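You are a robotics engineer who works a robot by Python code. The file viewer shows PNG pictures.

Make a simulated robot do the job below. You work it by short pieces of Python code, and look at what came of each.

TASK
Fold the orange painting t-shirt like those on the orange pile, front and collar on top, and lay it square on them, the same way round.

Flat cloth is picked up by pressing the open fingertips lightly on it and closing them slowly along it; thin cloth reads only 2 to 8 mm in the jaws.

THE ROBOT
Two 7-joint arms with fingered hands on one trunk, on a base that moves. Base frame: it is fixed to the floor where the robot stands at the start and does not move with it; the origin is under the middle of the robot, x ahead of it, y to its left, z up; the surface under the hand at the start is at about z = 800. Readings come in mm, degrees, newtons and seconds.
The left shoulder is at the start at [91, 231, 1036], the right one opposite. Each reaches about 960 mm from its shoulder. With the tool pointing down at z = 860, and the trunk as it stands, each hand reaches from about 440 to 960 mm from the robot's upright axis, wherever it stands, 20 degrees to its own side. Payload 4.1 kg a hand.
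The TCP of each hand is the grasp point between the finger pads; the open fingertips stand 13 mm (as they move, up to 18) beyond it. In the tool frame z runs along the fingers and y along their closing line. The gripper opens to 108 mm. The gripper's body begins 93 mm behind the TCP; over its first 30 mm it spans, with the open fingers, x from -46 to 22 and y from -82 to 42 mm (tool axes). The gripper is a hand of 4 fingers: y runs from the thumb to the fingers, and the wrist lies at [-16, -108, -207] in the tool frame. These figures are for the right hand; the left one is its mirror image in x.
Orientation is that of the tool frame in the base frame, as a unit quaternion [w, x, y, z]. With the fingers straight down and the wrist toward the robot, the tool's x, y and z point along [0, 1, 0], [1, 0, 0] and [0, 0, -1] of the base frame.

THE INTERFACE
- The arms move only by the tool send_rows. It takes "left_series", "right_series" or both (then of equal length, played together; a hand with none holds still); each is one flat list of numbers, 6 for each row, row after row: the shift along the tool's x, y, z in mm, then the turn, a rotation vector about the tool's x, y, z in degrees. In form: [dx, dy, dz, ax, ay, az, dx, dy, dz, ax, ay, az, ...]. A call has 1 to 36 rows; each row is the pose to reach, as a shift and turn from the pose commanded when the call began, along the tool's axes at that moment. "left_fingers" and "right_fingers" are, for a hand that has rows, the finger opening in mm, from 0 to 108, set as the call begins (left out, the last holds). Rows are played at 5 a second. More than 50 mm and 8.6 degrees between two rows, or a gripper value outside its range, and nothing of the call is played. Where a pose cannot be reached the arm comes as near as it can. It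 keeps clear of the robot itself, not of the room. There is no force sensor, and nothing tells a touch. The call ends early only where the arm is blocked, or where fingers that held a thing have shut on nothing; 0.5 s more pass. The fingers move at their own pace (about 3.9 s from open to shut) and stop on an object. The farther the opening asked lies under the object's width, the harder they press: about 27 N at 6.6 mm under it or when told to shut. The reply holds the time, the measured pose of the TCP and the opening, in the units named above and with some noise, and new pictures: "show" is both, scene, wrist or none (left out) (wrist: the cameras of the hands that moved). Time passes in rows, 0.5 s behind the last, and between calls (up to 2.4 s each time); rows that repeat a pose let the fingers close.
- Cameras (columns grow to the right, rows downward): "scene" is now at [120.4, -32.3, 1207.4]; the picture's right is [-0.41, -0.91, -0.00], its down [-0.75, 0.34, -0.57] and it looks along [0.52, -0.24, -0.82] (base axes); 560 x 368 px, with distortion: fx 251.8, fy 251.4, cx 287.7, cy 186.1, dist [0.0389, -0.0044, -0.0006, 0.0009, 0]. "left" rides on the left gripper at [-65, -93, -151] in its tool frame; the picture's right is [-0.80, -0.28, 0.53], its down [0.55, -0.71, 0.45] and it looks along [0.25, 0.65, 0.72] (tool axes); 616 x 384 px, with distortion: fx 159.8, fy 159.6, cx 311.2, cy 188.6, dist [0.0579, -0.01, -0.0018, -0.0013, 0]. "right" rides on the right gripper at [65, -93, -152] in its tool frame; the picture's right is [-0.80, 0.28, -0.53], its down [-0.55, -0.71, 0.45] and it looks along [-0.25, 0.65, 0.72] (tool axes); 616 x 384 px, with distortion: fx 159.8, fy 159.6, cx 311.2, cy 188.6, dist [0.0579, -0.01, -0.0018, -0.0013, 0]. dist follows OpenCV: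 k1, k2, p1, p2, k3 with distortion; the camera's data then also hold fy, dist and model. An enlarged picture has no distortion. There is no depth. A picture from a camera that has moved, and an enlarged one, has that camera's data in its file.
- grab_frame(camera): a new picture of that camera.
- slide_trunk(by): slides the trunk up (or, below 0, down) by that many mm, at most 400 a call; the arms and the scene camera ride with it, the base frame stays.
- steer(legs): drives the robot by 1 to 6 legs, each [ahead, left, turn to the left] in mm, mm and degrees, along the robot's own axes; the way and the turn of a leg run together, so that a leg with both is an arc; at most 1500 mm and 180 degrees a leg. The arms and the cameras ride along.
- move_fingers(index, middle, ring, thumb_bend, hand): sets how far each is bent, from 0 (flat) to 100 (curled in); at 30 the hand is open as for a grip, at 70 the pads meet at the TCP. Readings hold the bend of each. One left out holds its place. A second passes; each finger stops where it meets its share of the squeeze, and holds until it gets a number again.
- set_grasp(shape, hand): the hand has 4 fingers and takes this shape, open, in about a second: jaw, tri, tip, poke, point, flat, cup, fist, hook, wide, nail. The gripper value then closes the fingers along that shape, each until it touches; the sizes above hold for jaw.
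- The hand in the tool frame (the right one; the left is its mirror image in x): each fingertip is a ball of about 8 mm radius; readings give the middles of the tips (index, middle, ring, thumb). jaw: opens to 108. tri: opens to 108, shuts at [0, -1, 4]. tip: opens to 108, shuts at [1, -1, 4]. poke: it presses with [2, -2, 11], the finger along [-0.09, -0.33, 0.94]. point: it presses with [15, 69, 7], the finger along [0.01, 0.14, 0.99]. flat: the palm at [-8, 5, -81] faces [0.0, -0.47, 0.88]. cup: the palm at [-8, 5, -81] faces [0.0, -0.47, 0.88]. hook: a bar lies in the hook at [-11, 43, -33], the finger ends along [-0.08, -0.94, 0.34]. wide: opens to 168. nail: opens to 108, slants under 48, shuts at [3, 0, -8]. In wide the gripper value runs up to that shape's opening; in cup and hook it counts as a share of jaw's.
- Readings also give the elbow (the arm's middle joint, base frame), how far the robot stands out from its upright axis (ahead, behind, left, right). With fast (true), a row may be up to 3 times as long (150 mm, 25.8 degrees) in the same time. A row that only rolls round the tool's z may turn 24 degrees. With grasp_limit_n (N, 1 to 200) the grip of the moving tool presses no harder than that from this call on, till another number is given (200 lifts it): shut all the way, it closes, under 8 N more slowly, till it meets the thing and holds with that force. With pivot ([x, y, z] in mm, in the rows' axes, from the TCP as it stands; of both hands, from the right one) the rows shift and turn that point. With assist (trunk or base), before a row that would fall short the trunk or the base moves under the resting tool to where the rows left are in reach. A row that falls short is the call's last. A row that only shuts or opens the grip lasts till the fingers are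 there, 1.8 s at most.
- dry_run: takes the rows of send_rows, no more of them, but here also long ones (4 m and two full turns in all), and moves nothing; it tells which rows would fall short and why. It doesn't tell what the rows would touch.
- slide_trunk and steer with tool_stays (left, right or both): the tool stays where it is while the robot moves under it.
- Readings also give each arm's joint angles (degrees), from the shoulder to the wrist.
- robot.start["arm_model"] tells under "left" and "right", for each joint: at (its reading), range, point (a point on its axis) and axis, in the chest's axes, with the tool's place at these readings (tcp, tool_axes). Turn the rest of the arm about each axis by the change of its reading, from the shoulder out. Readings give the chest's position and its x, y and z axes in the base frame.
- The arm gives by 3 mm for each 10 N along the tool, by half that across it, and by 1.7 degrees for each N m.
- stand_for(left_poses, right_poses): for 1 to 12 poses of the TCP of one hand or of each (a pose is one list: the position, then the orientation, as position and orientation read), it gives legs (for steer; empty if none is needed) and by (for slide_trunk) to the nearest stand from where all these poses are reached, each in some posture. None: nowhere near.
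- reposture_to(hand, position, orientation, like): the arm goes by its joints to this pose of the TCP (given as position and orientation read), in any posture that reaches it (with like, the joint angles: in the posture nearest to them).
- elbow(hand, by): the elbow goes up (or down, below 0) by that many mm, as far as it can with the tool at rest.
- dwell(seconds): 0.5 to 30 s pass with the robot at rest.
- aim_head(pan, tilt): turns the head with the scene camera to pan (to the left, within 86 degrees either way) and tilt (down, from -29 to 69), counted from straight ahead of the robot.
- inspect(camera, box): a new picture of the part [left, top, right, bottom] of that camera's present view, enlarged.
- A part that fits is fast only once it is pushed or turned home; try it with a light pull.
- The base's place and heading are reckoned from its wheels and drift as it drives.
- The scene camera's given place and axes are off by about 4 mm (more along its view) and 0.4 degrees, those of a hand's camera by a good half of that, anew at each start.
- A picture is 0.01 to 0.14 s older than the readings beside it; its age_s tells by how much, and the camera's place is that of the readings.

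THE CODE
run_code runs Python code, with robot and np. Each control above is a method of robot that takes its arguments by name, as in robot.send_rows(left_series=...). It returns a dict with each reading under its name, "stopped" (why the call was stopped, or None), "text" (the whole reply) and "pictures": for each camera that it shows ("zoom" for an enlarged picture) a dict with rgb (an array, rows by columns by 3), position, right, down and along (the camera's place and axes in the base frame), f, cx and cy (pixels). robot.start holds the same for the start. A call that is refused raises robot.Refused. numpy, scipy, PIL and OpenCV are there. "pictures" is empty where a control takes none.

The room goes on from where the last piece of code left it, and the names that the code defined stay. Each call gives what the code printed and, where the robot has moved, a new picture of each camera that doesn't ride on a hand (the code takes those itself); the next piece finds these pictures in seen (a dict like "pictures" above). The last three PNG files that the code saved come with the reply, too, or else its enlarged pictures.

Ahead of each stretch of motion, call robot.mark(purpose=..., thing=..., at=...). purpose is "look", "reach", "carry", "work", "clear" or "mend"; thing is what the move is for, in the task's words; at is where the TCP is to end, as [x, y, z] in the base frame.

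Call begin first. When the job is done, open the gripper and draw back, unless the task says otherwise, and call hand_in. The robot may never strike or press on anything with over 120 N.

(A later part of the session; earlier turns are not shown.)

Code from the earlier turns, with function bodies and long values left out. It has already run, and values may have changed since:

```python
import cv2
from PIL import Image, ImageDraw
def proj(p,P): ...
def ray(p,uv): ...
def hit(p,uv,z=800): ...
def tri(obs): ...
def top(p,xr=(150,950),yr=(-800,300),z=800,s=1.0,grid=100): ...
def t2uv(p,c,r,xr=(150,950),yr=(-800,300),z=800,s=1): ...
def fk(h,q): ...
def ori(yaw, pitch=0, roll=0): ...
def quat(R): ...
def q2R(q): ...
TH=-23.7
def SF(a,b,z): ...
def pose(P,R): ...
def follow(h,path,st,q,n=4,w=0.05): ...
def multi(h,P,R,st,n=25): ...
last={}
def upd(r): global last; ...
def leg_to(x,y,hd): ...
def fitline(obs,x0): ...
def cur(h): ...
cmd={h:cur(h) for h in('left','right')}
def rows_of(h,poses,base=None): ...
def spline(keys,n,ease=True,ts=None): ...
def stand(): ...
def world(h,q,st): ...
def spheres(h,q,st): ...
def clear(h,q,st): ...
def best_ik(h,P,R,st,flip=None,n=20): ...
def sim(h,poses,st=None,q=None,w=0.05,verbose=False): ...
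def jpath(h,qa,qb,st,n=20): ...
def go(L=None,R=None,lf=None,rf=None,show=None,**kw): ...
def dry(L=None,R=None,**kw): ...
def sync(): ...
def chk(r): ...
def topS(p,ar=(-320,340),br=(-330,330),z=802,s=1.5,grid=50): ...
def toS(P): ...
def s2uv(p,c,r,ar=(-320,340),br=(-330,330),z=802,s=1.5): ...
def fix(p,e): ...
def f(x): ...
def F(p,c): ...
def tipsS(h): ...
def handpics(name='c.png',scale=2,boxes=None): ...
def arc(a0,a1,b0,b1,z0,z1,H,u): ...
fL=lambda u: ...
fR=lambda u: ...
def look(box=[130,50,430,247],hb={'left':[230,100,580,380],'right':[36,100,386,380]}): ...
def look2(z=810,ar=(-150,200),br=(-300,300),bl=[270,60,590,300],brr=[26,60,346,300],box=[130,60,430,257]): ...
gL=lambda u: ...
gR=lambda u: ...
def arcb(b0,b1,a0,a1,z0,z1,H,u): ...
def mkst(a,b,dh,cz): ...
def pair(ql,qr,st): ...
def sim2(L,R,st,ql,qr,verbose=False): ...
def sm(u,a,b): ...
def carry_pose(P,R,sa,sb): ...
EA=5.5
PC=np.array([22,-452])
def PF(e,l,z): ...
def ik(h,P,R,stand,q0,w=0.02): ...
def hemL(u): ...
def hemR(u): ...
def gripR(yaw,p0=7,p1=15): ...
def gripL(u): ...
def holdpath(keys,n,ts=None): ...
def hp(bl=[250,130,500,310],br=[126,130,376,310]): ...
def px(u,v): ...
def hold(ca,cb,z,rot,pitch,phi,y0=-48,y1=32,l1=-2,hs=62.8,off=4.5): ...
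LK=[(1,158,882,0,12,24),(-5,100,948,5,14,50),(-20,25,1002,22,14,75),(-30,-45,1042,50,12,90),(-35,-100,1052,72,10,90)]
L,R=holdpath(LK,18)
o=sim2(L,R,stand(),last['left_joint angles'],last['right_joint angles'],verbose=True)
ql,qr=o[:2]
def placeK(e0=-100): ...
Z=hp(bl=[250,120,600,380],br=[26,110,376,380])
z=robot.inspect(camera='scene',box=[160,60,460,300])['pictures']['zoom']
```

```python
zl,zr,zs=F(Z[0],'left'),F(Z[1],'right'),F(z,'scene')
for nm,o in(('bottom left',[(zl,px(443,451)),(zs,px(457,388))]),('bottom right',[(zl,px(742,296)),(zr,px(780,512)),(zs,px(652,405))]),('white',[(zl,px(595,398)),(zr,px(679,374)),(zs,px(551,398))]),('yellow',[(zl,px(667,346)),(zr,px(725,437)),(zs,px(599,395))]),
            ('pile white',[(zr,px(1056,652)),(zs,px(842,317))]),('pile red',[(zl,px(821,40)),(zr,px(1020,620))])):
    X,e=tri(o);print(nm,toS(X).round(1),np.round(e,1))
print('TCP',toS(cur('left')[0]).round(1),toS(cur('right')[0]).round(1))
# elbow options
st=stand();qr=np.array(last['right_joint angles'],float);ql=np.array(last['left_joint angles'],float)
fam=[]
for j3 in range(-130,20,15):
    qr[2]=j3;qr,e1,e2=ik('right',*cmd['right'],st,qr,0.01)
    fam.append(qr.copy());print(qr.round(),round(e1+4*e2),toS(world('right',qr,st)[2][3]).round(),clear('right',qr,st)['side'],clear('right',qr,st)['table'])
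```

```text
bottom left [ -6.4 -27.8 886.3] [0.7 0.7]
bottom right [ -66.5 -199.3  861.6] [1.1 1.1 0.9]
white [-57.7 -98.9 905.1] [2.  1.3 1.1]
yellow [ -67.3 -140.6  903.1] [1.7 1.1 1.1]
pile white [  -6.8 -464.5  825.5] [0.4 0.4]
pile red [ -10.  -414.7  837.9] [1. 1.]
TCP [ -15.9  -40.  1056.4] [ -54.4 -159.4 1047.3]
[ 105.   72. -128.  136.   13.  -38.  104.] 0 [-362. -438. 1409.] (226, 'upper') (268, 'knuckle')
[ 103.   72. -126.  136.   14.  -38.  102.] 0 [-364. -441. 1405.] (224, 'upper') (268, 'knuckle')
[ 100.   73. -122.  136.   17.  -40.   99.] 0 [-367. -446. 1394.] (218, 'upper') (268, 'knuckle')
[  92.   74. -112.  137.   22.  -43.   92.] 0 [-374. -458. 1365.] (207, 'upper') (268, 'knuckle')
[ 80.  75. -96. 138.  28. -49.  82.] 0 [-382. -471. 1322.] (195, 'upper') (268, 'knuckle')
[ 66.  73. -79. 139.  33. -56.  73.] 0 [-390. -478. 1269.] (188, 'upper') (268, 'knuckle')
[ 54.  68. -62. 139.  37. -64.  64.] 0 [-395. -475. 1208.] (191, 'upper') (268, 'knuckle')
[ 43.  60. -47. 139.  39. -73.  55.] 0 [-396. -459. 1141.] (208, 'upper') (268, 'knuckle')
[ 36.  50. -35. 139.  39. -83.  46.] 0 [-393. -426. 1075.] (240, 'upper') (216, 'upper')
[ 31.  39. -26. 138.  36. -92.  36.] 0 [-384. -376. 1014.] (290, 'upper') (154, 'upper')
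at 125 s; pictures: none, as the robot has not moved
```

```python
def hold(ca,cb,z,rot,pitch,off,roll,y0=-48,y1=30,l1=-4,hs=62.8):
    t=np.radians(rot);d=np.array([np.cos(t),np.sin(t),0])
    c=np.array([ca,cb,z]);l=c+hs*d+[0,0,off];r=c-hs*d-[0,0,off]
    return (SF(*l),ori(TH-90+(l1+90)*rot/95.5,pitch+1,-roll)),(SF(*r),ori(TH+y0+(y1-y0)*rot/95.5,pitch-1,roll))
print((hold(0,0,0,95.5,0,0,10)[1][1]@[0,0,-100]).round(), (hold(0,0,0,95.5,0,0,0)[1][1]@[0,0,-100]).round(), SF(0,-1,0)-SF(0,0,0))
def placeK():
    ks=[]
    for e,z,p,ro in((-100,1050,5,2),(-100,1018,0,4),(-55,990,-6,6),(5,940,-13,9),(48,890,-19,11),(58,864,-20,11),(125,862,-3,6)):
        c=toS(PF(e,12,z));ks.append((c[0],c[1],z,95.5,p,0,ro))
    return ks
ql=np.array(last['left_joint angles'],float)
qe={}
q=fam[-1].copy()
qe[1014]=q.copy()
for tgt_ in (970,940):
    for k in range(30):
        q0=q.copy();q0[2]+=3;q0[1]-=3;q,e1,e2=ik('right',*cmd['right'],st,q0,0.01)
        if world('right',q,st)[2][3][2]<tgt_:break
    qe[tgt_]=q.copy();print(tgt_,q.round(),round(e1+e2),toS(world('right',q,st)[2][3]).round(),clear('right',q,st))
for ez,qr in qe.items():
  for a2,b2,d2 in((-570,-100,-12),(-570,-150,-10),(-590,-190,-6),(-560,-60,-18)):
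    s2=mkst(a2,b2,d2,stand()[3])
    Pl,Rl=carry_pose(*cmd['left'],stand(),s2);Pr,Rr=carry_pose(*cmd['right'],stand(),s2);c=toS((Pl+Pr)/2)
    K=[(c[0],c[1],1052,72+d2+14.9,10,4.5,0)]+placeK()
    L2_,R2_=holdpath(K,16)
    o2=sim2(L2_,R2_,s2,ql,qr);print(ez,(a2,b2,d2),c.round(),o2[2],o2[3],o2[4]['side'],o2[4]['shelf'],o2[4]['table'],o2[0].round(),o2[1].round())
```

```text
[  4. -17.  98.] [  2.   0. 100.] [-0.40194778 -0.91566259  0.        ]
970 [ 30.  35. -24. 138.  36. -95.  33.] 0 [-381. -360. 1000.] {'side': (306, 'upper'), 'back': (348, 'knuckle'), 'shelf': (177, 'hand'), 'table': (140, 'upper')}
940 [ 30.  35. -24. 138.  36. -95.  33.] 0 [-381. -360. 1000.] {'side': (306, 'upper'), 'back': (348, 'knuckle'), 'shelf': (177, 'hand'), 'table': (140, 'upper')}
1014 (-570, -100, -12) [ -40. -304. 1052.] [0, 0] (22, 'cam', 'cam', 1) (26, 'upper', 'r', 5) (73, 'upper', 'l', 1) (63, 'knuckle', 'r', 12) [ 81.  10. -99.  64.  50. -56. 102.] [ 51.  27. -26.  58.  61. -70. -23.]
1014 (-570, -150, -10) [ -33. -335. 1052.] [0, 0] (22, 'cam', 'cam', 1) (-9, 'upper', 'r', 5) (72, 'wrist', 'r', 10) (63, 'knuckle', 'r', 12) [  80.   15. -100.   72.   47.  -56.  104.] [ 47.  28. -27.  67.  58. -70. -15.]
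1014 (-590, -190, -6) [ -42. -337. 1052.] [0, 0] (21, 'cam', 'cam', 2) (-37, 'upper', 'r', 5) (71, 'wrist', 'r', 10) (63, 'knuckle', 'r', 12) [ 78.  14. -97.  68.  47. -55.  97.] [ 46.  29. -27.  69.  56. -69. -10.]
1014 (-560, -60, -18) [ -54. -318. 1052.] [0, 0] (22, 'cam', 'cam', 2) (53, 'upper', 'r', 5) (49, 'upper', 'l', 1) (63, 'knuckle', 'r', 12) [  81.   13. -101.   66.   51.  -58.  107.] [ 59.  22. -29.  43.  67. -67. -33.]
970 (-570, -100, -12) [ -40. -304. 1052.] [0, 0] (22, 'cam', 'cam', 1) (31, 'upper', 'r', 6) (73, 'upper', 'l', 1) (63, 'knuckle', 'r', 12) [ 81.  10. -99.  64.  50. -56. 102.] [ 51.  27. -25.  58.  61. -70. -23.]
970 (-570, -150, -10) [ -33. -335. 1052.] [0, 0] (22, 'cam', 'cam', 1) (-8, 'upper', 'r', 5) (72, 'wrist', 'r', 10) (63, 'knuckle', 'r', 12) [  80.   15. -100.   72.   47.  -56.  104.] [ 47.  28. -27.  67.  58. -70. -15.]
970 (-590, -190, -6) [ -42. -337. 1052.] [0, 0] (21, 'cam', 'cam', 2) (-37, 'upper', 'r', 5) (71, 'wrist', 'r', 10) (63, 'knuckle', 'r', 12) [ 78.  14. -97.  68.  47. -55.  97.] [ 46.  29. -27.  69.  56. -69. -10.]
970 (-560, -60, -18) [ -54. -318. 1052.] [0, 0] (22, 'cam', 'cam', 2) (55, 'wrist', 'r', 5) (49, 'upper', 'l', 1) (63, 'knuckle', 'r', 12) [  81.   13. -101.   66.   51.  -58.  107.] [ 59.  22. -28.  42.  66. -68. -33.]
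940 (-570, -100, -12) [ -40. -304. 1052.] [0, 0] (22, 'cam', 'cam', 1) (31, 'upper', 'r', 6) (73, 'upper', 'l', 1) (63, 'knuckle', 'r', 12) [ 81.  10. -99.  64.  50. -56. 102.] [ 51.  27. -25.  58.  61. -70. -23.]
940 (-570, -150, -10) [ -33. -335. 1052.] [0, 0] (22, 'cam', 'cam', 1) (-8, 'upper', 'r', 5) (72, 'wrist', 'r', 10) (63, 'knuckle', 'r', 12) [  80.   15. -100.   72.   47.  -56.  104.] [ 47.  28. -27.  67.  58. -70. -15.]
940 (-590, -190, -6) [ -42. -337. 1052.] [0, 0] (21, 'cam', 'cam', 2) (-37, 'upper', 'r', 5) (71, 'wrist', 'r', 10) (63, 'knuckle', 'r', 12) [ 78.  14. -97.  68.  47. -55.  97.] [ 46.  29. -27.  69.  56. -69. -10.]
940 (-560, -60, -18) [ -54. -318. 1052.] [0, 0] (22, 'cam', 'cam', 2) (55, 'wrist', 'r', 5) (49, 'upper', 'l', 1) (63, 'knuckle', 'r', 12) [  81.   13. -101.   66.   51.  -58.  107.] [ 59.  22. -28.  42.  66. -68. -33.]
at 125 s; pictures: none, as the robot has not moved
```

```python
r=chk(robot.elbow(hand='right',by=-450))
print(toS(last['right_elbow']).round(),last['right_joint angles'],toS(cur('right')[0]).round(1),toS(cur('left')[0]).round(1),last['chest position'],clear('right',last['right_joint angles'],stand()),last['left_bend'],last['right_bend'])
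ql=np.array(last['left_joint angles'],float);qr=np.array(last['right_joint angles'],float)
for a2,b2,d2 in((-570,-100,-12),(-560,-80,-15),(-560,-60,-18),(-560,-110,-16)):
    s2=mkst(a2,b2,d2,stand()[3])
    Pl,Rl=carry_pose(*cmd['left'],stand(),s2);Pr,Rr=carry_pose(*cmd['right'],stand(),s2);c=toS((Pl+Pr)/2)
    K=[(c[0],c[1],1052,72+d2+14.9,10,4.5,0)]+placeK()
    L2_,R2_=holdpath(K,16)
    o2=sim2(L2_,R2_,s2,ql,qr);print((a2,b2,d2),c.round(),o2[2],o2[3],o2[4]['side'],o2[4]['shelf'],o2[4]['table'],o2[0].round(),o2[1].round())
```

```text
Traceback (most recent call last):
  File "code65", line 2, in <module>
    r=chk(robot.elbow(hand='right',by=-450))
          ~~~~~~~~~~~^^^^^^^^^^^^^^^^^^^^^^
Refused: -450 is not a number from -400 to 400
at 125 s; pictures: none, as the robot has not moved
```

```python
r=chk(robot.elbow(hand='right',by=-400))
print(toS(last['right_elbow']).round(),last['right_joint angles'],toS(cur('right')[0]).round(1),toS(cur('left')[0]).round(1),last['chest position'],clear('right',last['right_joint angles'],stand()),last['left_bend'],last['right_bend'])
ql=np.array(last['left_joint angles'],float);qr=np.array(last['right_joint angles'],float)
for a2,b2,d2 in((-570,-100,-12),(-560,-80,-15),(-560,-60,-18),(-560,-110,-16)):
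    s2=mkst(a2,b2,d2,stand()[3])
    Pl,Rl=carry_pose(*cmd['left'],stand(),s2);Pr,Rr=carry_pose(*cmd['right'],stand(),s2);c=toS((Pl+Pr)/2)
    K=[(c[0],c[1],1052,72+d2+14.9,10,4.5,0)]+placeK()
    L2_,R2_=holdpath(K,16)
    o2=sim2(L2_,R2_,s2,ql,qr);print((a2,b2,d2),c.round(),o2[2],o2[3],o2[4]['side'],o2[4]['shelf'],o2[4]['table'],o2[0].round(),o2[1].round())
```

```text
[-383. -391. 1026.] [32.7, 41.0, -28.7, 139.1, 36.1, -91.3, 39.1] [ -54.3 -159.7 1047.1] [ -15.6  -39.8 1056.3] [35.4, 158.2, 1252.6] {'side': (279, 'upper'), 'back': (350, 'knuckle'), 'shelf': (176, 'hand'), 'table': (167, 'upper')} [71.0, 71.0, 72.0, 65.0] [70.0, 70.0, 71.0, 70.0]
(-570, -100, -12) [ -40. -304. 1052.] [0, 0] (22, 'cam', 'cam', 1) (12, 'upper', 'r', 5) (73, 'upper', 'l', 1) (63, 'knuckle', 'r', 12) [ 81.  10. -99.  64.  50. -56. 102.] [ 51.  28. -27.  58.  63. -69. -22.]
(-560, -80, -15) [ -41. -311. 1052.] [0, 0] (22, 'cam', 'cam', 2) (25, 'upper', 'r', 5) (55, 'upper', 'l', 1) (63, 'knuckle', 'r', 12) [  81.   12. -101.   66.   50.  -58.  106.] [ 54.  27. -29.  54.  65. -68. -26.]
(-560, -60, -18) [ -54. -318. 1052.] [0, 0] (22, 'cam', 'cam', 2) (42, 'upper', 'r', 4) (49, 'upper', 'l', 1) (63, 'knuckle', 'r', 12) [  81.   13. -101.   66.   51.  -58.  107.] [ 60.  23. -32.  43.  69. -66. -33.]
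(-560, -110, -16) [ -46. -350. 1052.] [0, 0] (22, 'cam', 'cam', 2) (3, 'upper', 'r', 4) (54, 'upper', 'l', 1) (63, 'knuckle', 'r', 12) [  81.   18. -102.   74.   48.  -58.  110.] [ 54.  24. -31.  57.  63. -68. -22.]
at 128 s; pictures: scene
```

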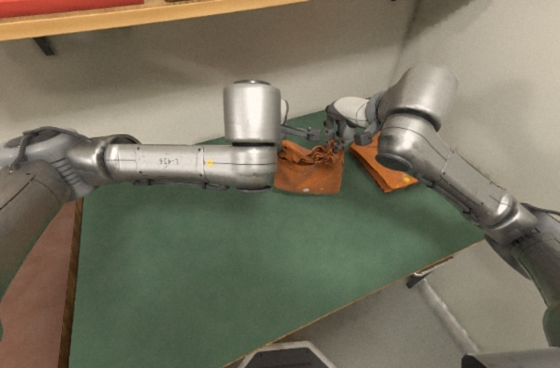

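```python
s2=mkst(-558,-48,-18,stand()[3]);lg=leg_to(*s2[:3]);print(lg)
stb=stand();old=dict(cmd)
r=chk(robot.steer(legs=[lg]));sync()
print(toS(last['robot x, y, heading']).round(1),toS(cmd['left'][0]).round(1),toS(cmd['right'][0]).round(1),last['left_bend'],last['right_bend'])
for h in('left','right'):print(clear(h,last[h+'_joint angles'],stand()))
zr=robot.inspect(camera='right',box=[130,130,430,384])['pictures']['zoom'];zl=robot.inspect(camera='left',box=[250,100,600,360])['pictures']['zoom']
zs=robot.inspect(camera='scene',box=[220,90,450,241])['pictures']['zoom']
Z=(zl,zr,zs)
Image.fromarray(zl['rgb']).resize((1232,768),Image.LANCZOS).save('b.png');Image.fromarray(zr['rgb']).resize((1232,768),Image.LANCZOS).save('c.png')
kw=dict(ar=(-150,200),br=(-620,-280),z=833,s=2)
Image.fromarray(np.hstack([np.array(topS(F(zs,'scene'),**kw)),np.array(topS(F(zr,'right'),**kw))])).save('a.png')
```

```text
[46.58770709571764, -172.22971784725607, -3.1000000000000014]
[-559.2  -58.1  -41.8] [ -28.6 -251.2 1056.5] [ -73.5 -367.8 1047.1] [71.0, 71.0, 72.0, 65.0] [70.0, 70.0, 71.0, 70.0]
{'side': (422, 'knuckle'), 'back': (303, 'upper'), 'shelf': (112, 'upper'), 'table': (273, 'upper')}
{'side': (84, 'upper'), 'back': (386, 'knuckle'), 'shelf': (201, 'knuckle'), 'table': (184, 'upper')}
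at 134 s; pictures: scene, b.png, c.png, a.png
```

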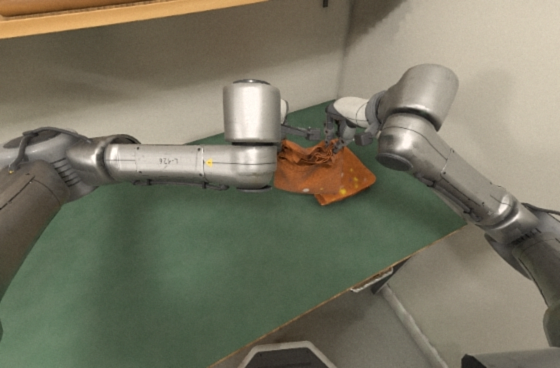

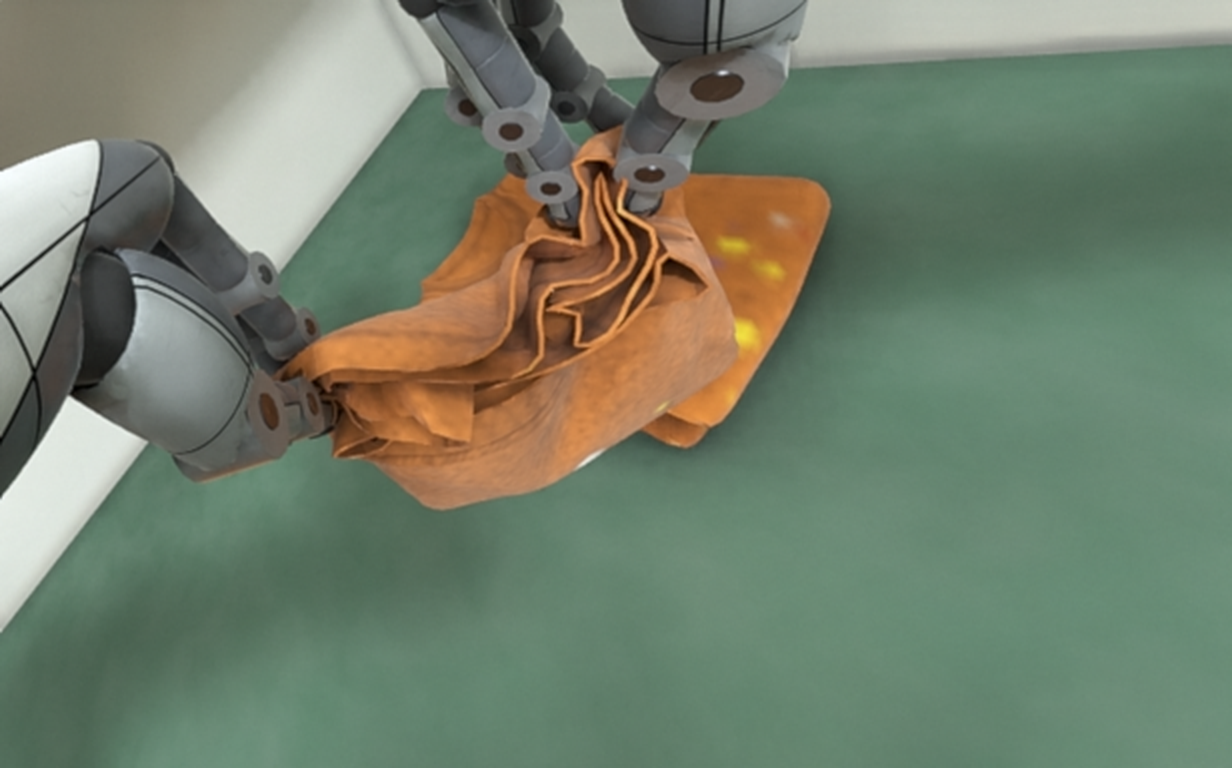

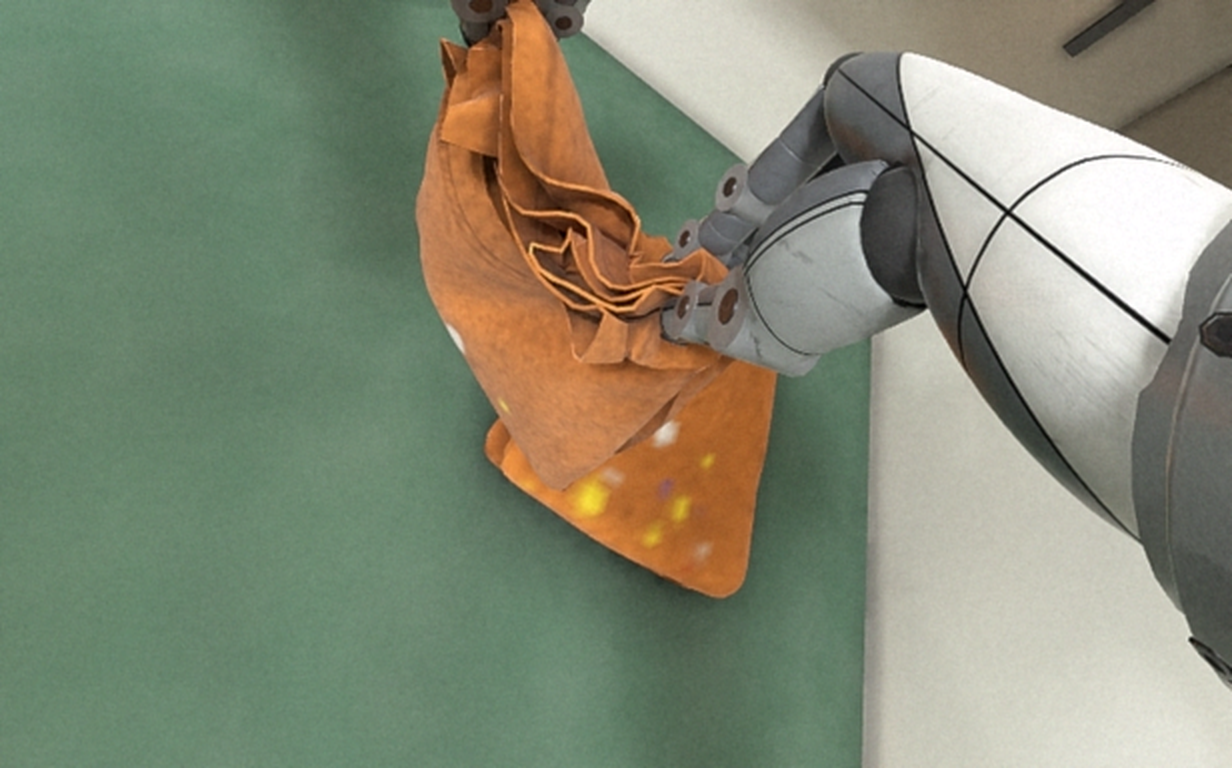

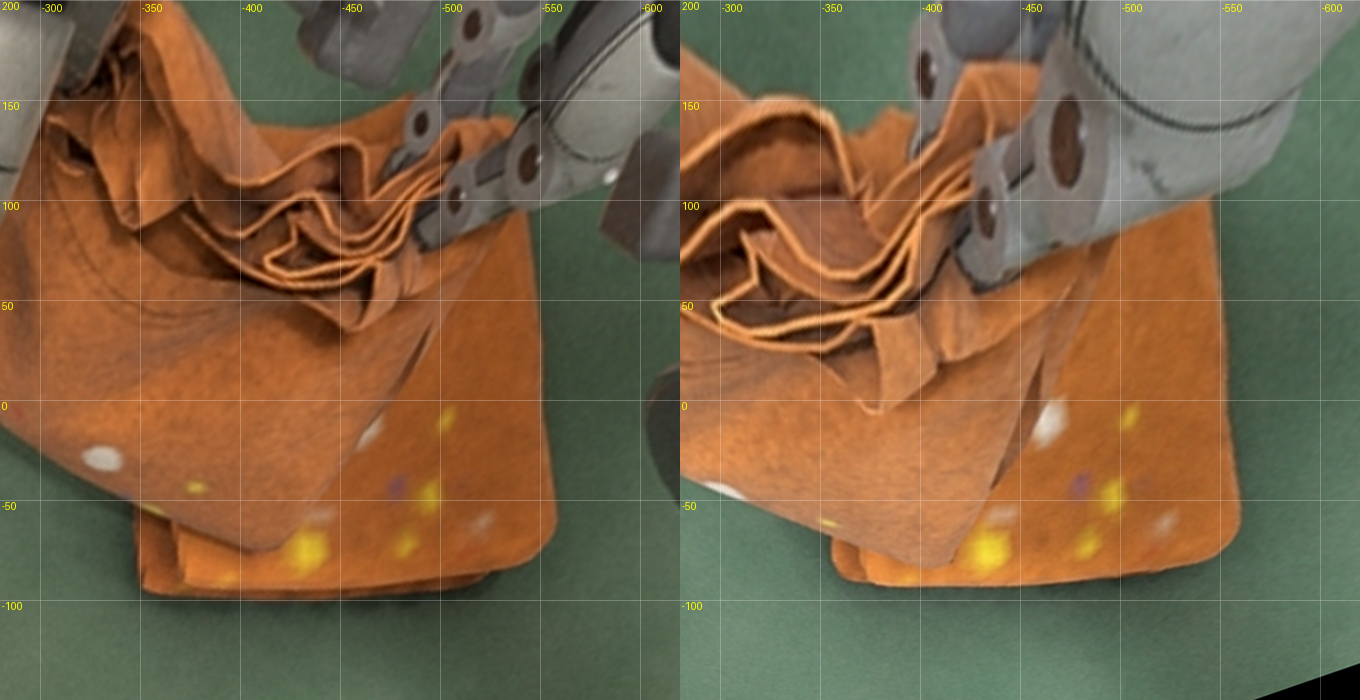

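```python
def K_(e,l,z,p,off,ro,rot=95.5):
    c=toS(PF(e,l,z));return (c[0],c[1],z,rot,p,off,ro)
c=toS((cmd['left'][0]+cmd['right'][0])/2);dv=toS(cmd['left'][0])-toS(cmd['right'][0]);rot0=np.degrees(np.arctan2(dv[1],dv[0]));print(c,rot0,np.linalg.norm(dv[:2]))
K1=[(c[0],c[1],c[2],rot0,10,4.5,0),K_(-100,60,1052,7,2,1.5,88),K_(-102,13,1036,3,-1,3)]
L,R=holdpath(K1,12)
K2=[K1[-1],K_(-100,13,1015,0,-1,4),K_(-52,13,992,-6,-1,6),K_(8,13,945,-13,0,9),K_(52,13,892,-19,0,11),K_(64,13,866,-20,0,11),K_(130,13,862,-3,0,6)]
L2_,R2_=holdpath(K2,20)
o=sim2(L+L2_,R+R2_,stand(),last['left_joint angles'],last['right_joint angles']);print(o)
ok=dry(L=L+L2_,R=R+R2_)
if ok and o[4]['side'][0]>25:
    r=go(L=L,R=R)
    for h in('left','right'):print(last[h+'_bend'],clear(h,last[h+'_joint angles'],stand()))
    zr=robot.inspect(camera='right',box=[130,130,430,384])['pictures']['zoom'];zl=robot.inspect(camera='left',box=[250,100,600,360])['pictures']['zoom']
    zs=robot.inspect(camera='scene',box=[260,100,440,218])['pictures']['zoom']
    Z=(zl,zr,zs)
    Image.fromarray(zl['rgb']).resize((1232,768),Image.LANCZOS).save('b.png');Image.fromarray(zr['rgb']).resize((1232,768),Image.LANCZOS).save('c.png');Image.fromarray(zs['rgb']).resize((1120,738),Image.LANCZOS).save('a.png')
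```

```text
[ -51.01789663 -309.45517725 1051.8       ] 68.9269769997338 124.94674865717793
(array([  80.56017945,   12.808744  , -100.31322788,   64.76922878,
         50.95202341,  -57.9809815 ,  105.73523676]), array([ 60.99397185,  21.04466058, -28.68122539,  39.03606538,
        66.90707762, -66.70975534, -35.04179991]), [0, 0], (25, 'cam', 'cam', 0), {'side': (56, 'wrist', 'r', 11), 'back': (144, 'knuckle', 'r', 31), 'shelf': (38, 'upper', 'l', 2), 'table': (64, 'knuckle', 'r', 26)})
every row is in reach
left pos [ 253.6 -497.1 1034.3] err [-0.6 -0.7 -0.7] ang 0.1 w 0.0 q [  91   12  -84  107   51 -102  127] chest 1253.3
right pos [ 214.9 -616.2 1036.4] err [-0.1 -0.5 -0.6] ang 0.4 w 0.0 q [ 31  56 -14 118  76 -80   0] chest 1253.3
[71.0, 71.0, 72.0, 65.0] {'side': (262, 'cam'), 'back': (339, 'upper'), 'shelf': (89, 'upper'), 'table': (257, 'knuckle')}
[70.0, 70.0, 71.0, 70.0] {'side': (26, 'upper'), 'back': (385, 'knuckle'), 'shelf': (203, 'hand'), 'table': (259, 'knuckle')}
at 139 s; pictures: scene, b.png, c.png, a.png
```

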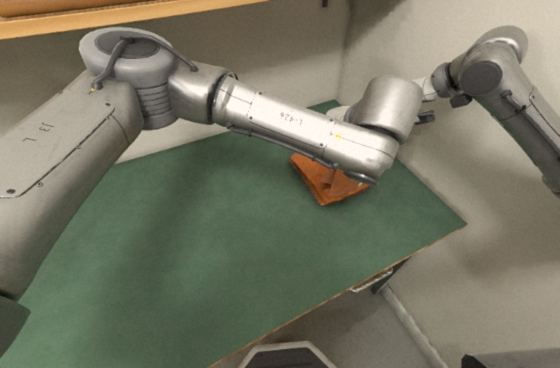

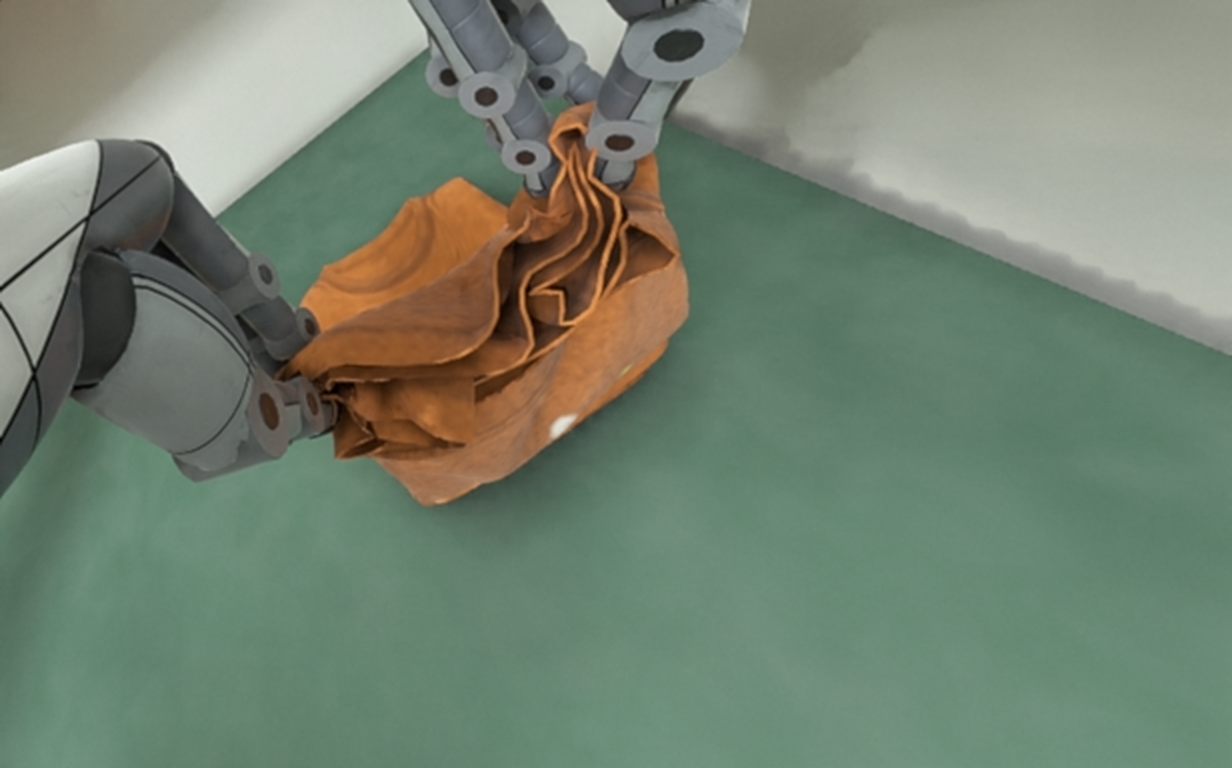

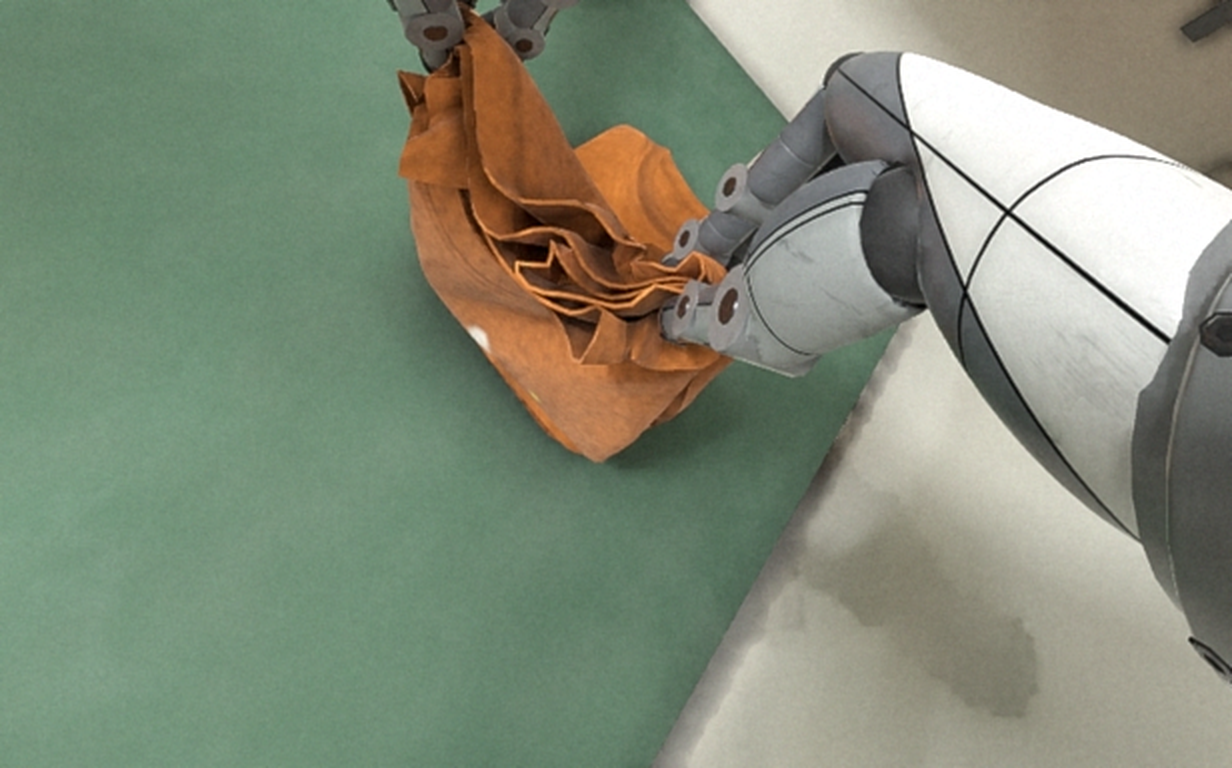

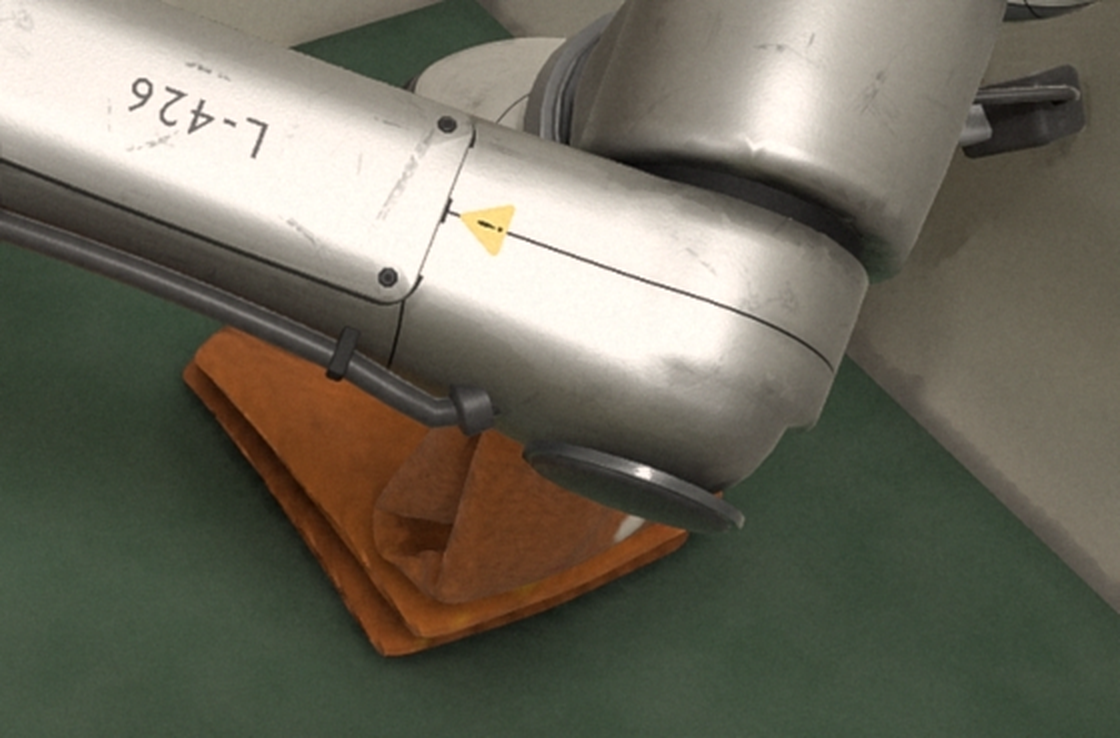

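```python
def toP(X):
    s=toS(X);t=np.radians(EA);d=s[:2]-PC;return np.array([d[0]*np.cos(t)+d[1]*np.sin(t),-d[0]*np.sin(t)+d[1]*np.cos(t),s[2]])
zl,zr,zs=F(Z[0],'left'),F(Z[1],'right'),F(Z[2],'scene')
for nm,o in(('bottom left',[(zl,px(430,503)),(zs,px(440,601))]),('bottom right',[(zl,px(688,315)),(zr,px(598,462))]),('white',[(zl,px(563,425)),(zr,px(478,337)),(zs,px(630,525))]),('yellow',[(zl,px(625,369)),(zr,px(534,397))])):
    X,e=tri(o);print(nm,toP(X).round(1),np.round(e,1))
print('pile top near-left',toP(hit(zs,px(420,637),830)).round(1),'lower',toP(hit(zs,px(385,655),806)).round(1))
print(toP(cur('left')[0]).round(1),toP(cur('right')[0]).round(1))
o=sim2(L2_,R2_,stand(),last['left_joint angles'],last['right_joint angles']);print(o[2:])
```

```text
bottom left [-109.1   86.8  863.3] [1.2 1.2]
bottom right [-111.6  -95.2  865.6] [0.4 0.4]
white [-128.1    2.1  891.8] [1.8 1.5 0.5]
yellow [-125.   -41.3  894.7] [1.5 1.5]
pile top near-left [-103.2   89.9  830. ] lower [-91.8  99.3 806. ]
[-102.4   74.9 1034.3] [-101.9  -50.3 1036.4]
([0, 0], (25, 'cam', 'cam', 0), {'side': (29, 'upper', 'r', 0), 'back': (144, 'knuckle', 'r', 19), 'shelf': (67, 'upper', 'l', 7), 'table': (64, 'knuckle', 'r', 14)})
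at 139 s; pictures: none, as the robot has not moved
```

```python
K2=[K1[-1],K_(-113,17,1019,1,-1,3),K_(-98,17,1006,-2,-1,4),K_(-50,17,986,-7,-1,6),K_(8,17,943,-13,0,9),K_(46,17,898,-18,0,11)]
L,R=holdpath(K2,20,ts=[0,40,75,130,200,260])
o=sim2(L,R,stand(),last['left_joint angles'],last['right_joint angles']);print(o[2:])
def topP(p,er=(-170,190),lr=(-160,160),z=850,s=2,grid=50):
    As=np.arange(er[1],er[0],-1/s);Bs=np.arange(lr[1],lr[0],-1/s)
    A,B=np.meshgrid(As,Bs,indexing='ij');O=PF(0,0,z);ue=PF(1,0,z)-O;ul=PF(0,1,z)-O
    uv=np.nan_to_num(proj(p,O+A[...,None]*ue+B[...,None]*ul).astype(np.float32),nan=-10)
    im=Image.fromarray(cv2.remap(p['rgb'],uv[...,0],uv[...,1],cv2.INTER_CUBIC));d=ImageDraw.Draw(im,'RGBA')
    for x in range(-150,200,grid):
        r=(er[1]-x)*s;d.line([(0,r),(im.size[0],r)],fill=(255,255,255,60));d.text((2,r),str(x),fill=(255,255,0,255))
        c=(lr[1]-x)*s;d.line([(c,0),(c,im.size[1])],fill=(255,255,255,60));d.text((c+2,2),str(x),fill=(255,255,0,255))
    return np.array(im)
def lookP(z=850,bl=[250,130,616,384],br=[0,130,400,384],bs=[260,100,440,218]):
    zr=robot.inspect(camera='right',box=br)['pictures']['zoom'];zl=robot.inspect(camera='left',box=bl)['pictures']['zoom']
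    zs=robot.inspect(camera='scene',box=bs)['pictures']['zoom']
    Image.fromarray(zl['rgb']).resize((1232,768),Image.LANCZOS).save('b.png');Image.fromarray(zr['rgb']).resize((1232,768),Image.LANCZOS).save('c.png')
    Image.fromarray(np.hstack([topP(F(zs,'scene'),z=z),topP(F(zl,'left'),z=z),topP(F(zr,'right'),z=z)])).save('a.png')
    return zl,zr,zs
if dry(L=L,R=R) and o[4]['side'][0]>18:
    r=go(L=L,R=R)
    for h in('left','right'):print(last[h+'_bend'],clear(h,last[h+'_joint angles'],stand()))
    Z=lookP(z=843)
```

```text
([0, 0], (22, 'cam', 'cam', 3), {'side': (27, 'upper', 'r', 0), 'back': (215, 'knuckle', 'r', 19), 'shelf': (64, 'upper', 'l', 12), 'table': (98, 'knuckle', 'r', 19)})
every row is in reach
left pos [ 396.4 -539.5  897.2] err [ 0.3 -0.7 -0.8] ang 0.1 w 0.0 q [ 77  18 -84  81  57 -69 104] chest 1252.4
right pos [ 356.6 -658.6  897.6] err [-0.3 -0.5 -0.4] ang 0.2 w 0.0 q [ 56  33 -37  65  70 -84 -13] chest 1252.4
[71.0, 71.0, 72.0, 65.0] {'side': (283, 'cam'), 'back': (228, 'knuckle'), 'shelf': (95, 'upper'), 'table': (106, 'knuckle')}
[70.0, 70.0, 71.0, 70.0] {'side': (76, 'wrist'), 'back': (220, 'knuckle'), 'shelf': (69, 'wrist'), 'table': (106, 'knuckle')}
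at 147 s; pictures: scene, b.png, c.png, a.png
```

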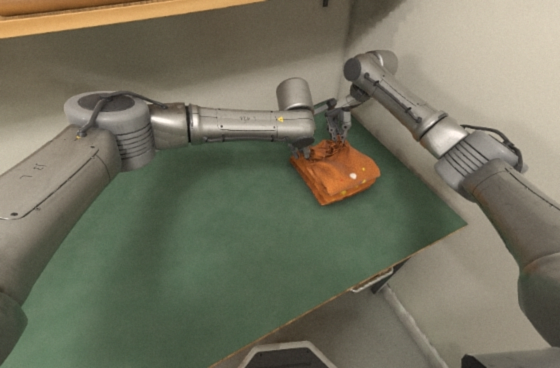

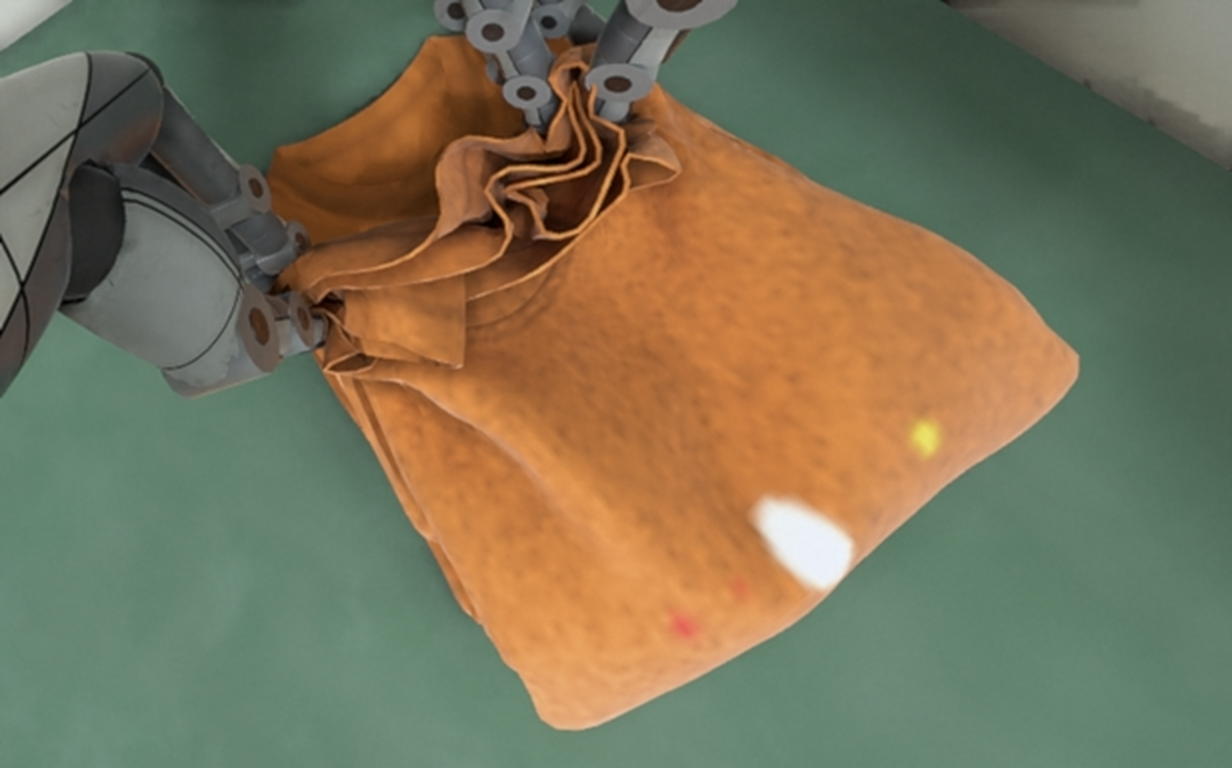

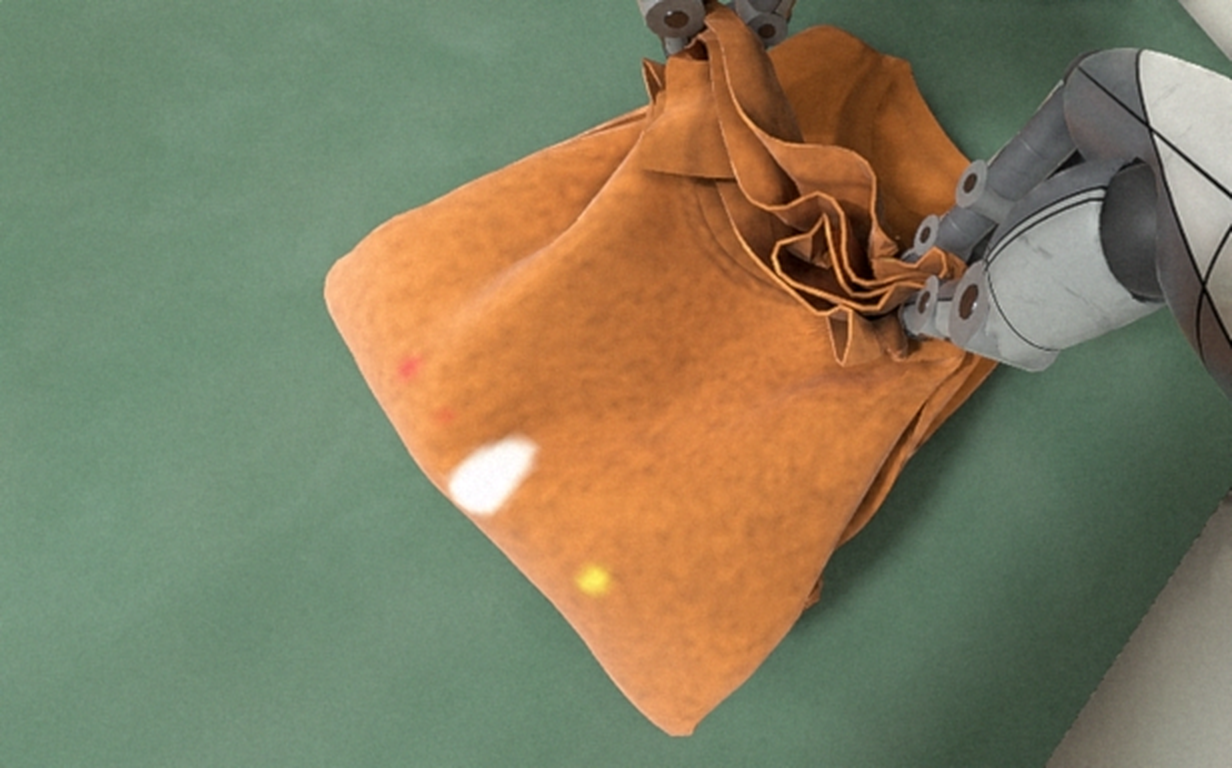

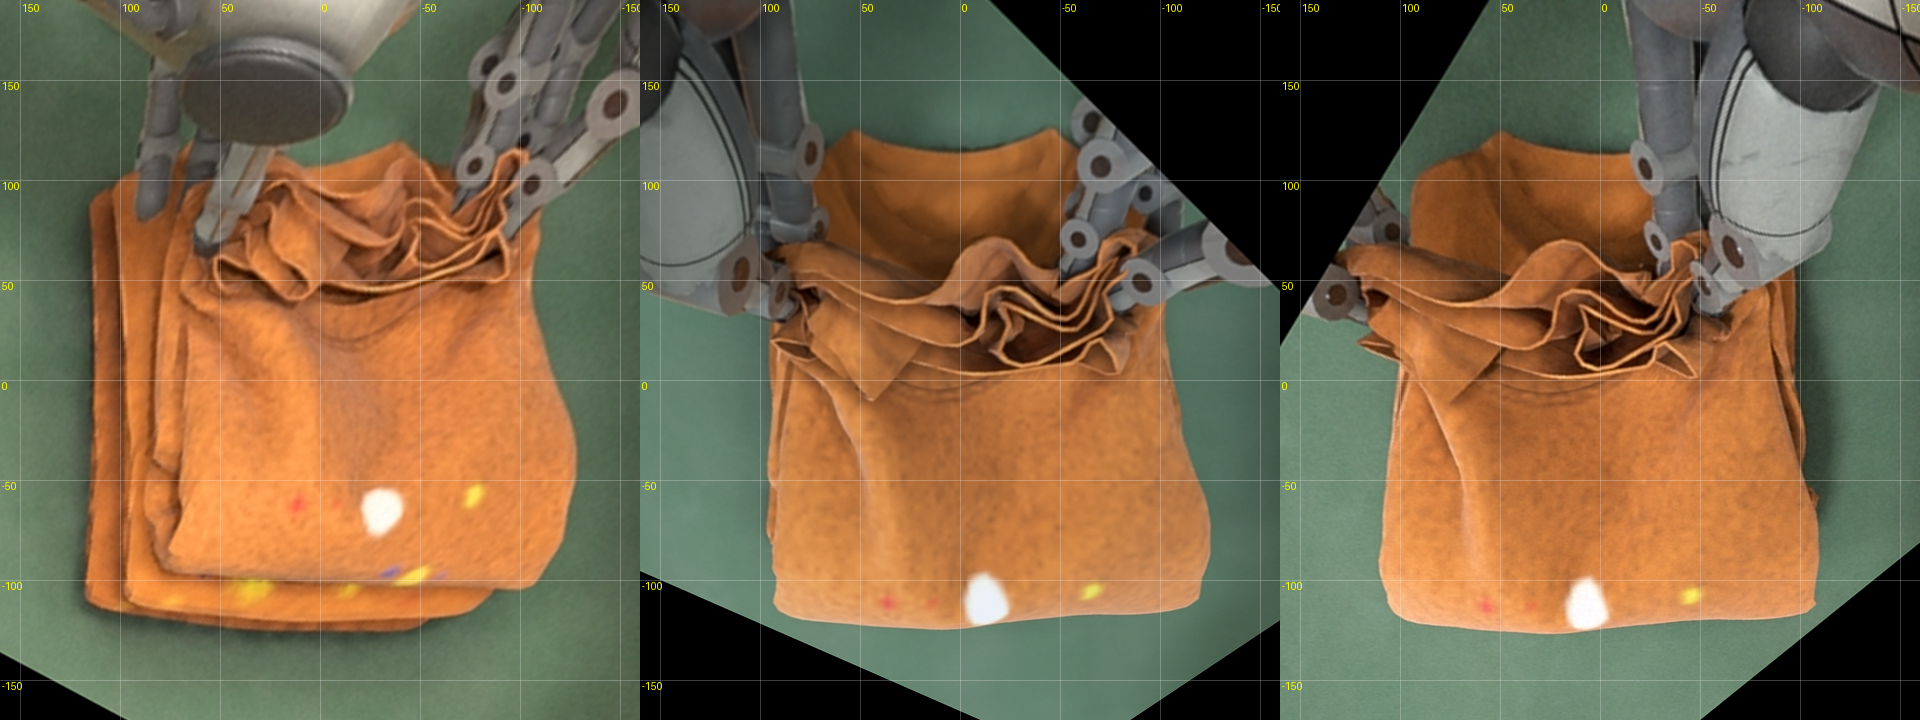

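```python
zl,zr,zs=F(Z[0],'left'),F(Z[1],'right'),F(Z[2],'scene')
def pp(p,c,r,z=843,x0=0):return proj(p,PF(190-r/2,160-(c-x0)/2,z))
for nm,o in(('white',[(zl,px(803,541)),(zr,px(492,475)),(zs,pp(zs,382,511))]),('yellow',[(zl,px(925,438)),(zr,px(593,579)),(zs,pp(zs,474,496))]),('red',[(zl,px(684,626)),(zr,px(408,368)),(zs,pp(zs,297,504))]),
   ('near-left',[(zl,px(560,727)),(zr,px(327,285)),(zs,pp(zs,170,552))]),('near-right',[(zl,px(1079,362)),(zr,px(685,735)),(zs,pp(zs,535,580))])):
    X,e=tri(o);print(nm,toP(X).round(1),np.round(e,1))
z=robot.inspect(camera='scene',box=[280,125,400,215])['pictures']['zoom'];Image.fromarray(z['rgb']).resize((1120,738),Image.LANCZOS).save('a.png')
```

```text
white [-9.070e+01 -2.000e-01  8.872e+02] [1.5 1.3 0.5]
yellow [-85.4 -41.7 889.7] [1.2 1.2 0.4]
red [-89.7  39.9 890.2] [1.3 1.4 0.8]
near-left [-102.2   86.4  869.6] [1.4 2.4 3. ]
near-right [-105.1 -102.8  855.5] [5.  1.9 4.2]
at 150 s; pictures: a.png
```

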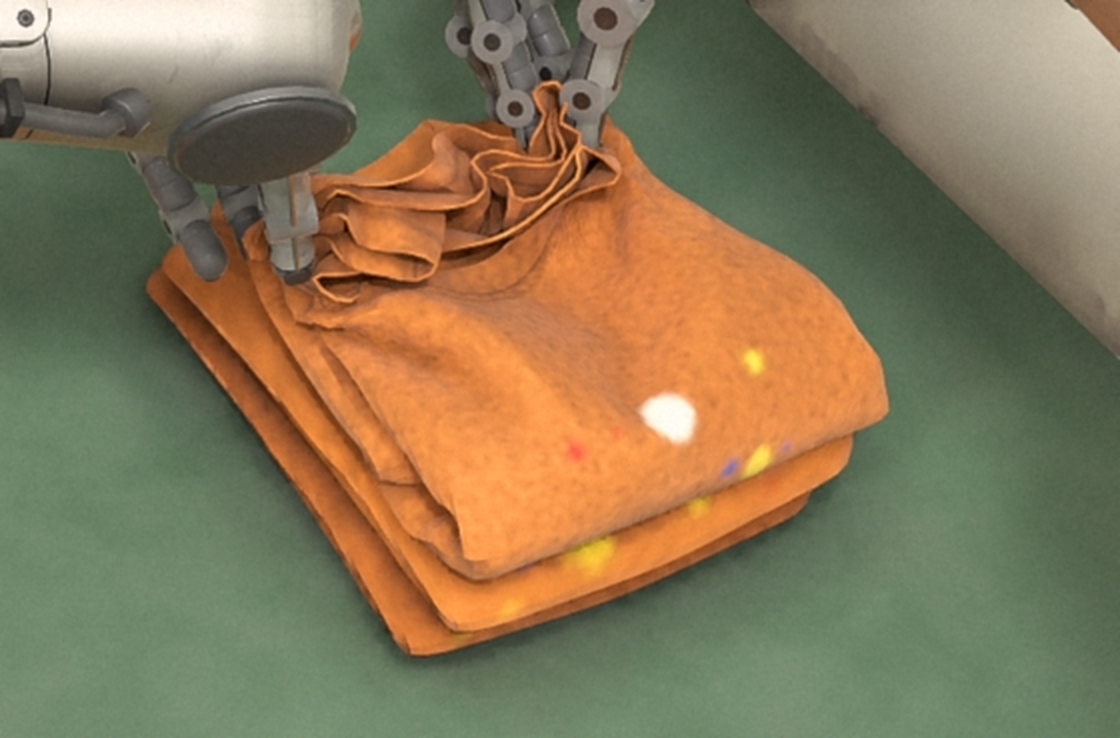

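```python
K3=[K2[-1],K_(63,17,880,-21,0,11),K_(72,17,866,-22,0,11)]
L,R=holdpath(K3,7)
o=sim2(L,R,stand(),last['left_joint angles'],last['right_joint angles']);print(o[2:])
if dry(L=L,R=R):
    r=go(L=L,R=R)
    def tipsP(h):
        P,R=cur(h);return np.array([toP(P+R@t) for t in np.array(last[h+'_fingertips'])]).round(1)
    print(tipsP('left'),tipsP('right'))
    Z=lookP(z=850)
    z=robot.inspect(camera='scene',box=[280,125,400,215])['pictures']['zoom'];Image.fromarray(z['rgb']).resize((1120,738),Image.LANCZOS).save('c.png')
```

```text
([0, 0], (23, 'cam', 'cam', 6), {'side': (77, 'wrist', 'r', 0), 'back': (187, 'knuckle', 'r', 6), 'shelf': (68, 'wrist', 'r', 1), 'table': (63, 'knuckle', 'r', 6)})
every row is in reach
left pos [ 421.2 -547.5  867. ] err [ 0.4 -0.6  1. ] ang 0.4 w 0.0 q [ 75  15 -83  70  62 -65  95] chest 1252.4
right pos [ 382.4 -668.1  865.4] err [ 0.8 -1.9 -0.6] ang 0.2 w 0.0 q [ 63  25 -41  44  70 -81 -21] chest 1252.4
[[ 71.1  70.8 865.2]
 [ 72.1  84.9 860.3]
 [ 74.5 106.4 861. ]
 [ 57.1  81.5 869.4]] [[ 71.4 -37.9 862. ]
 [ 78.2 -51.1 857.3]
 [ 83.1 -72.  858.4]
 [ 61.  -51.9 866. ]]
at 158 s; pictures: scene, b.png, a.png, c.png
```

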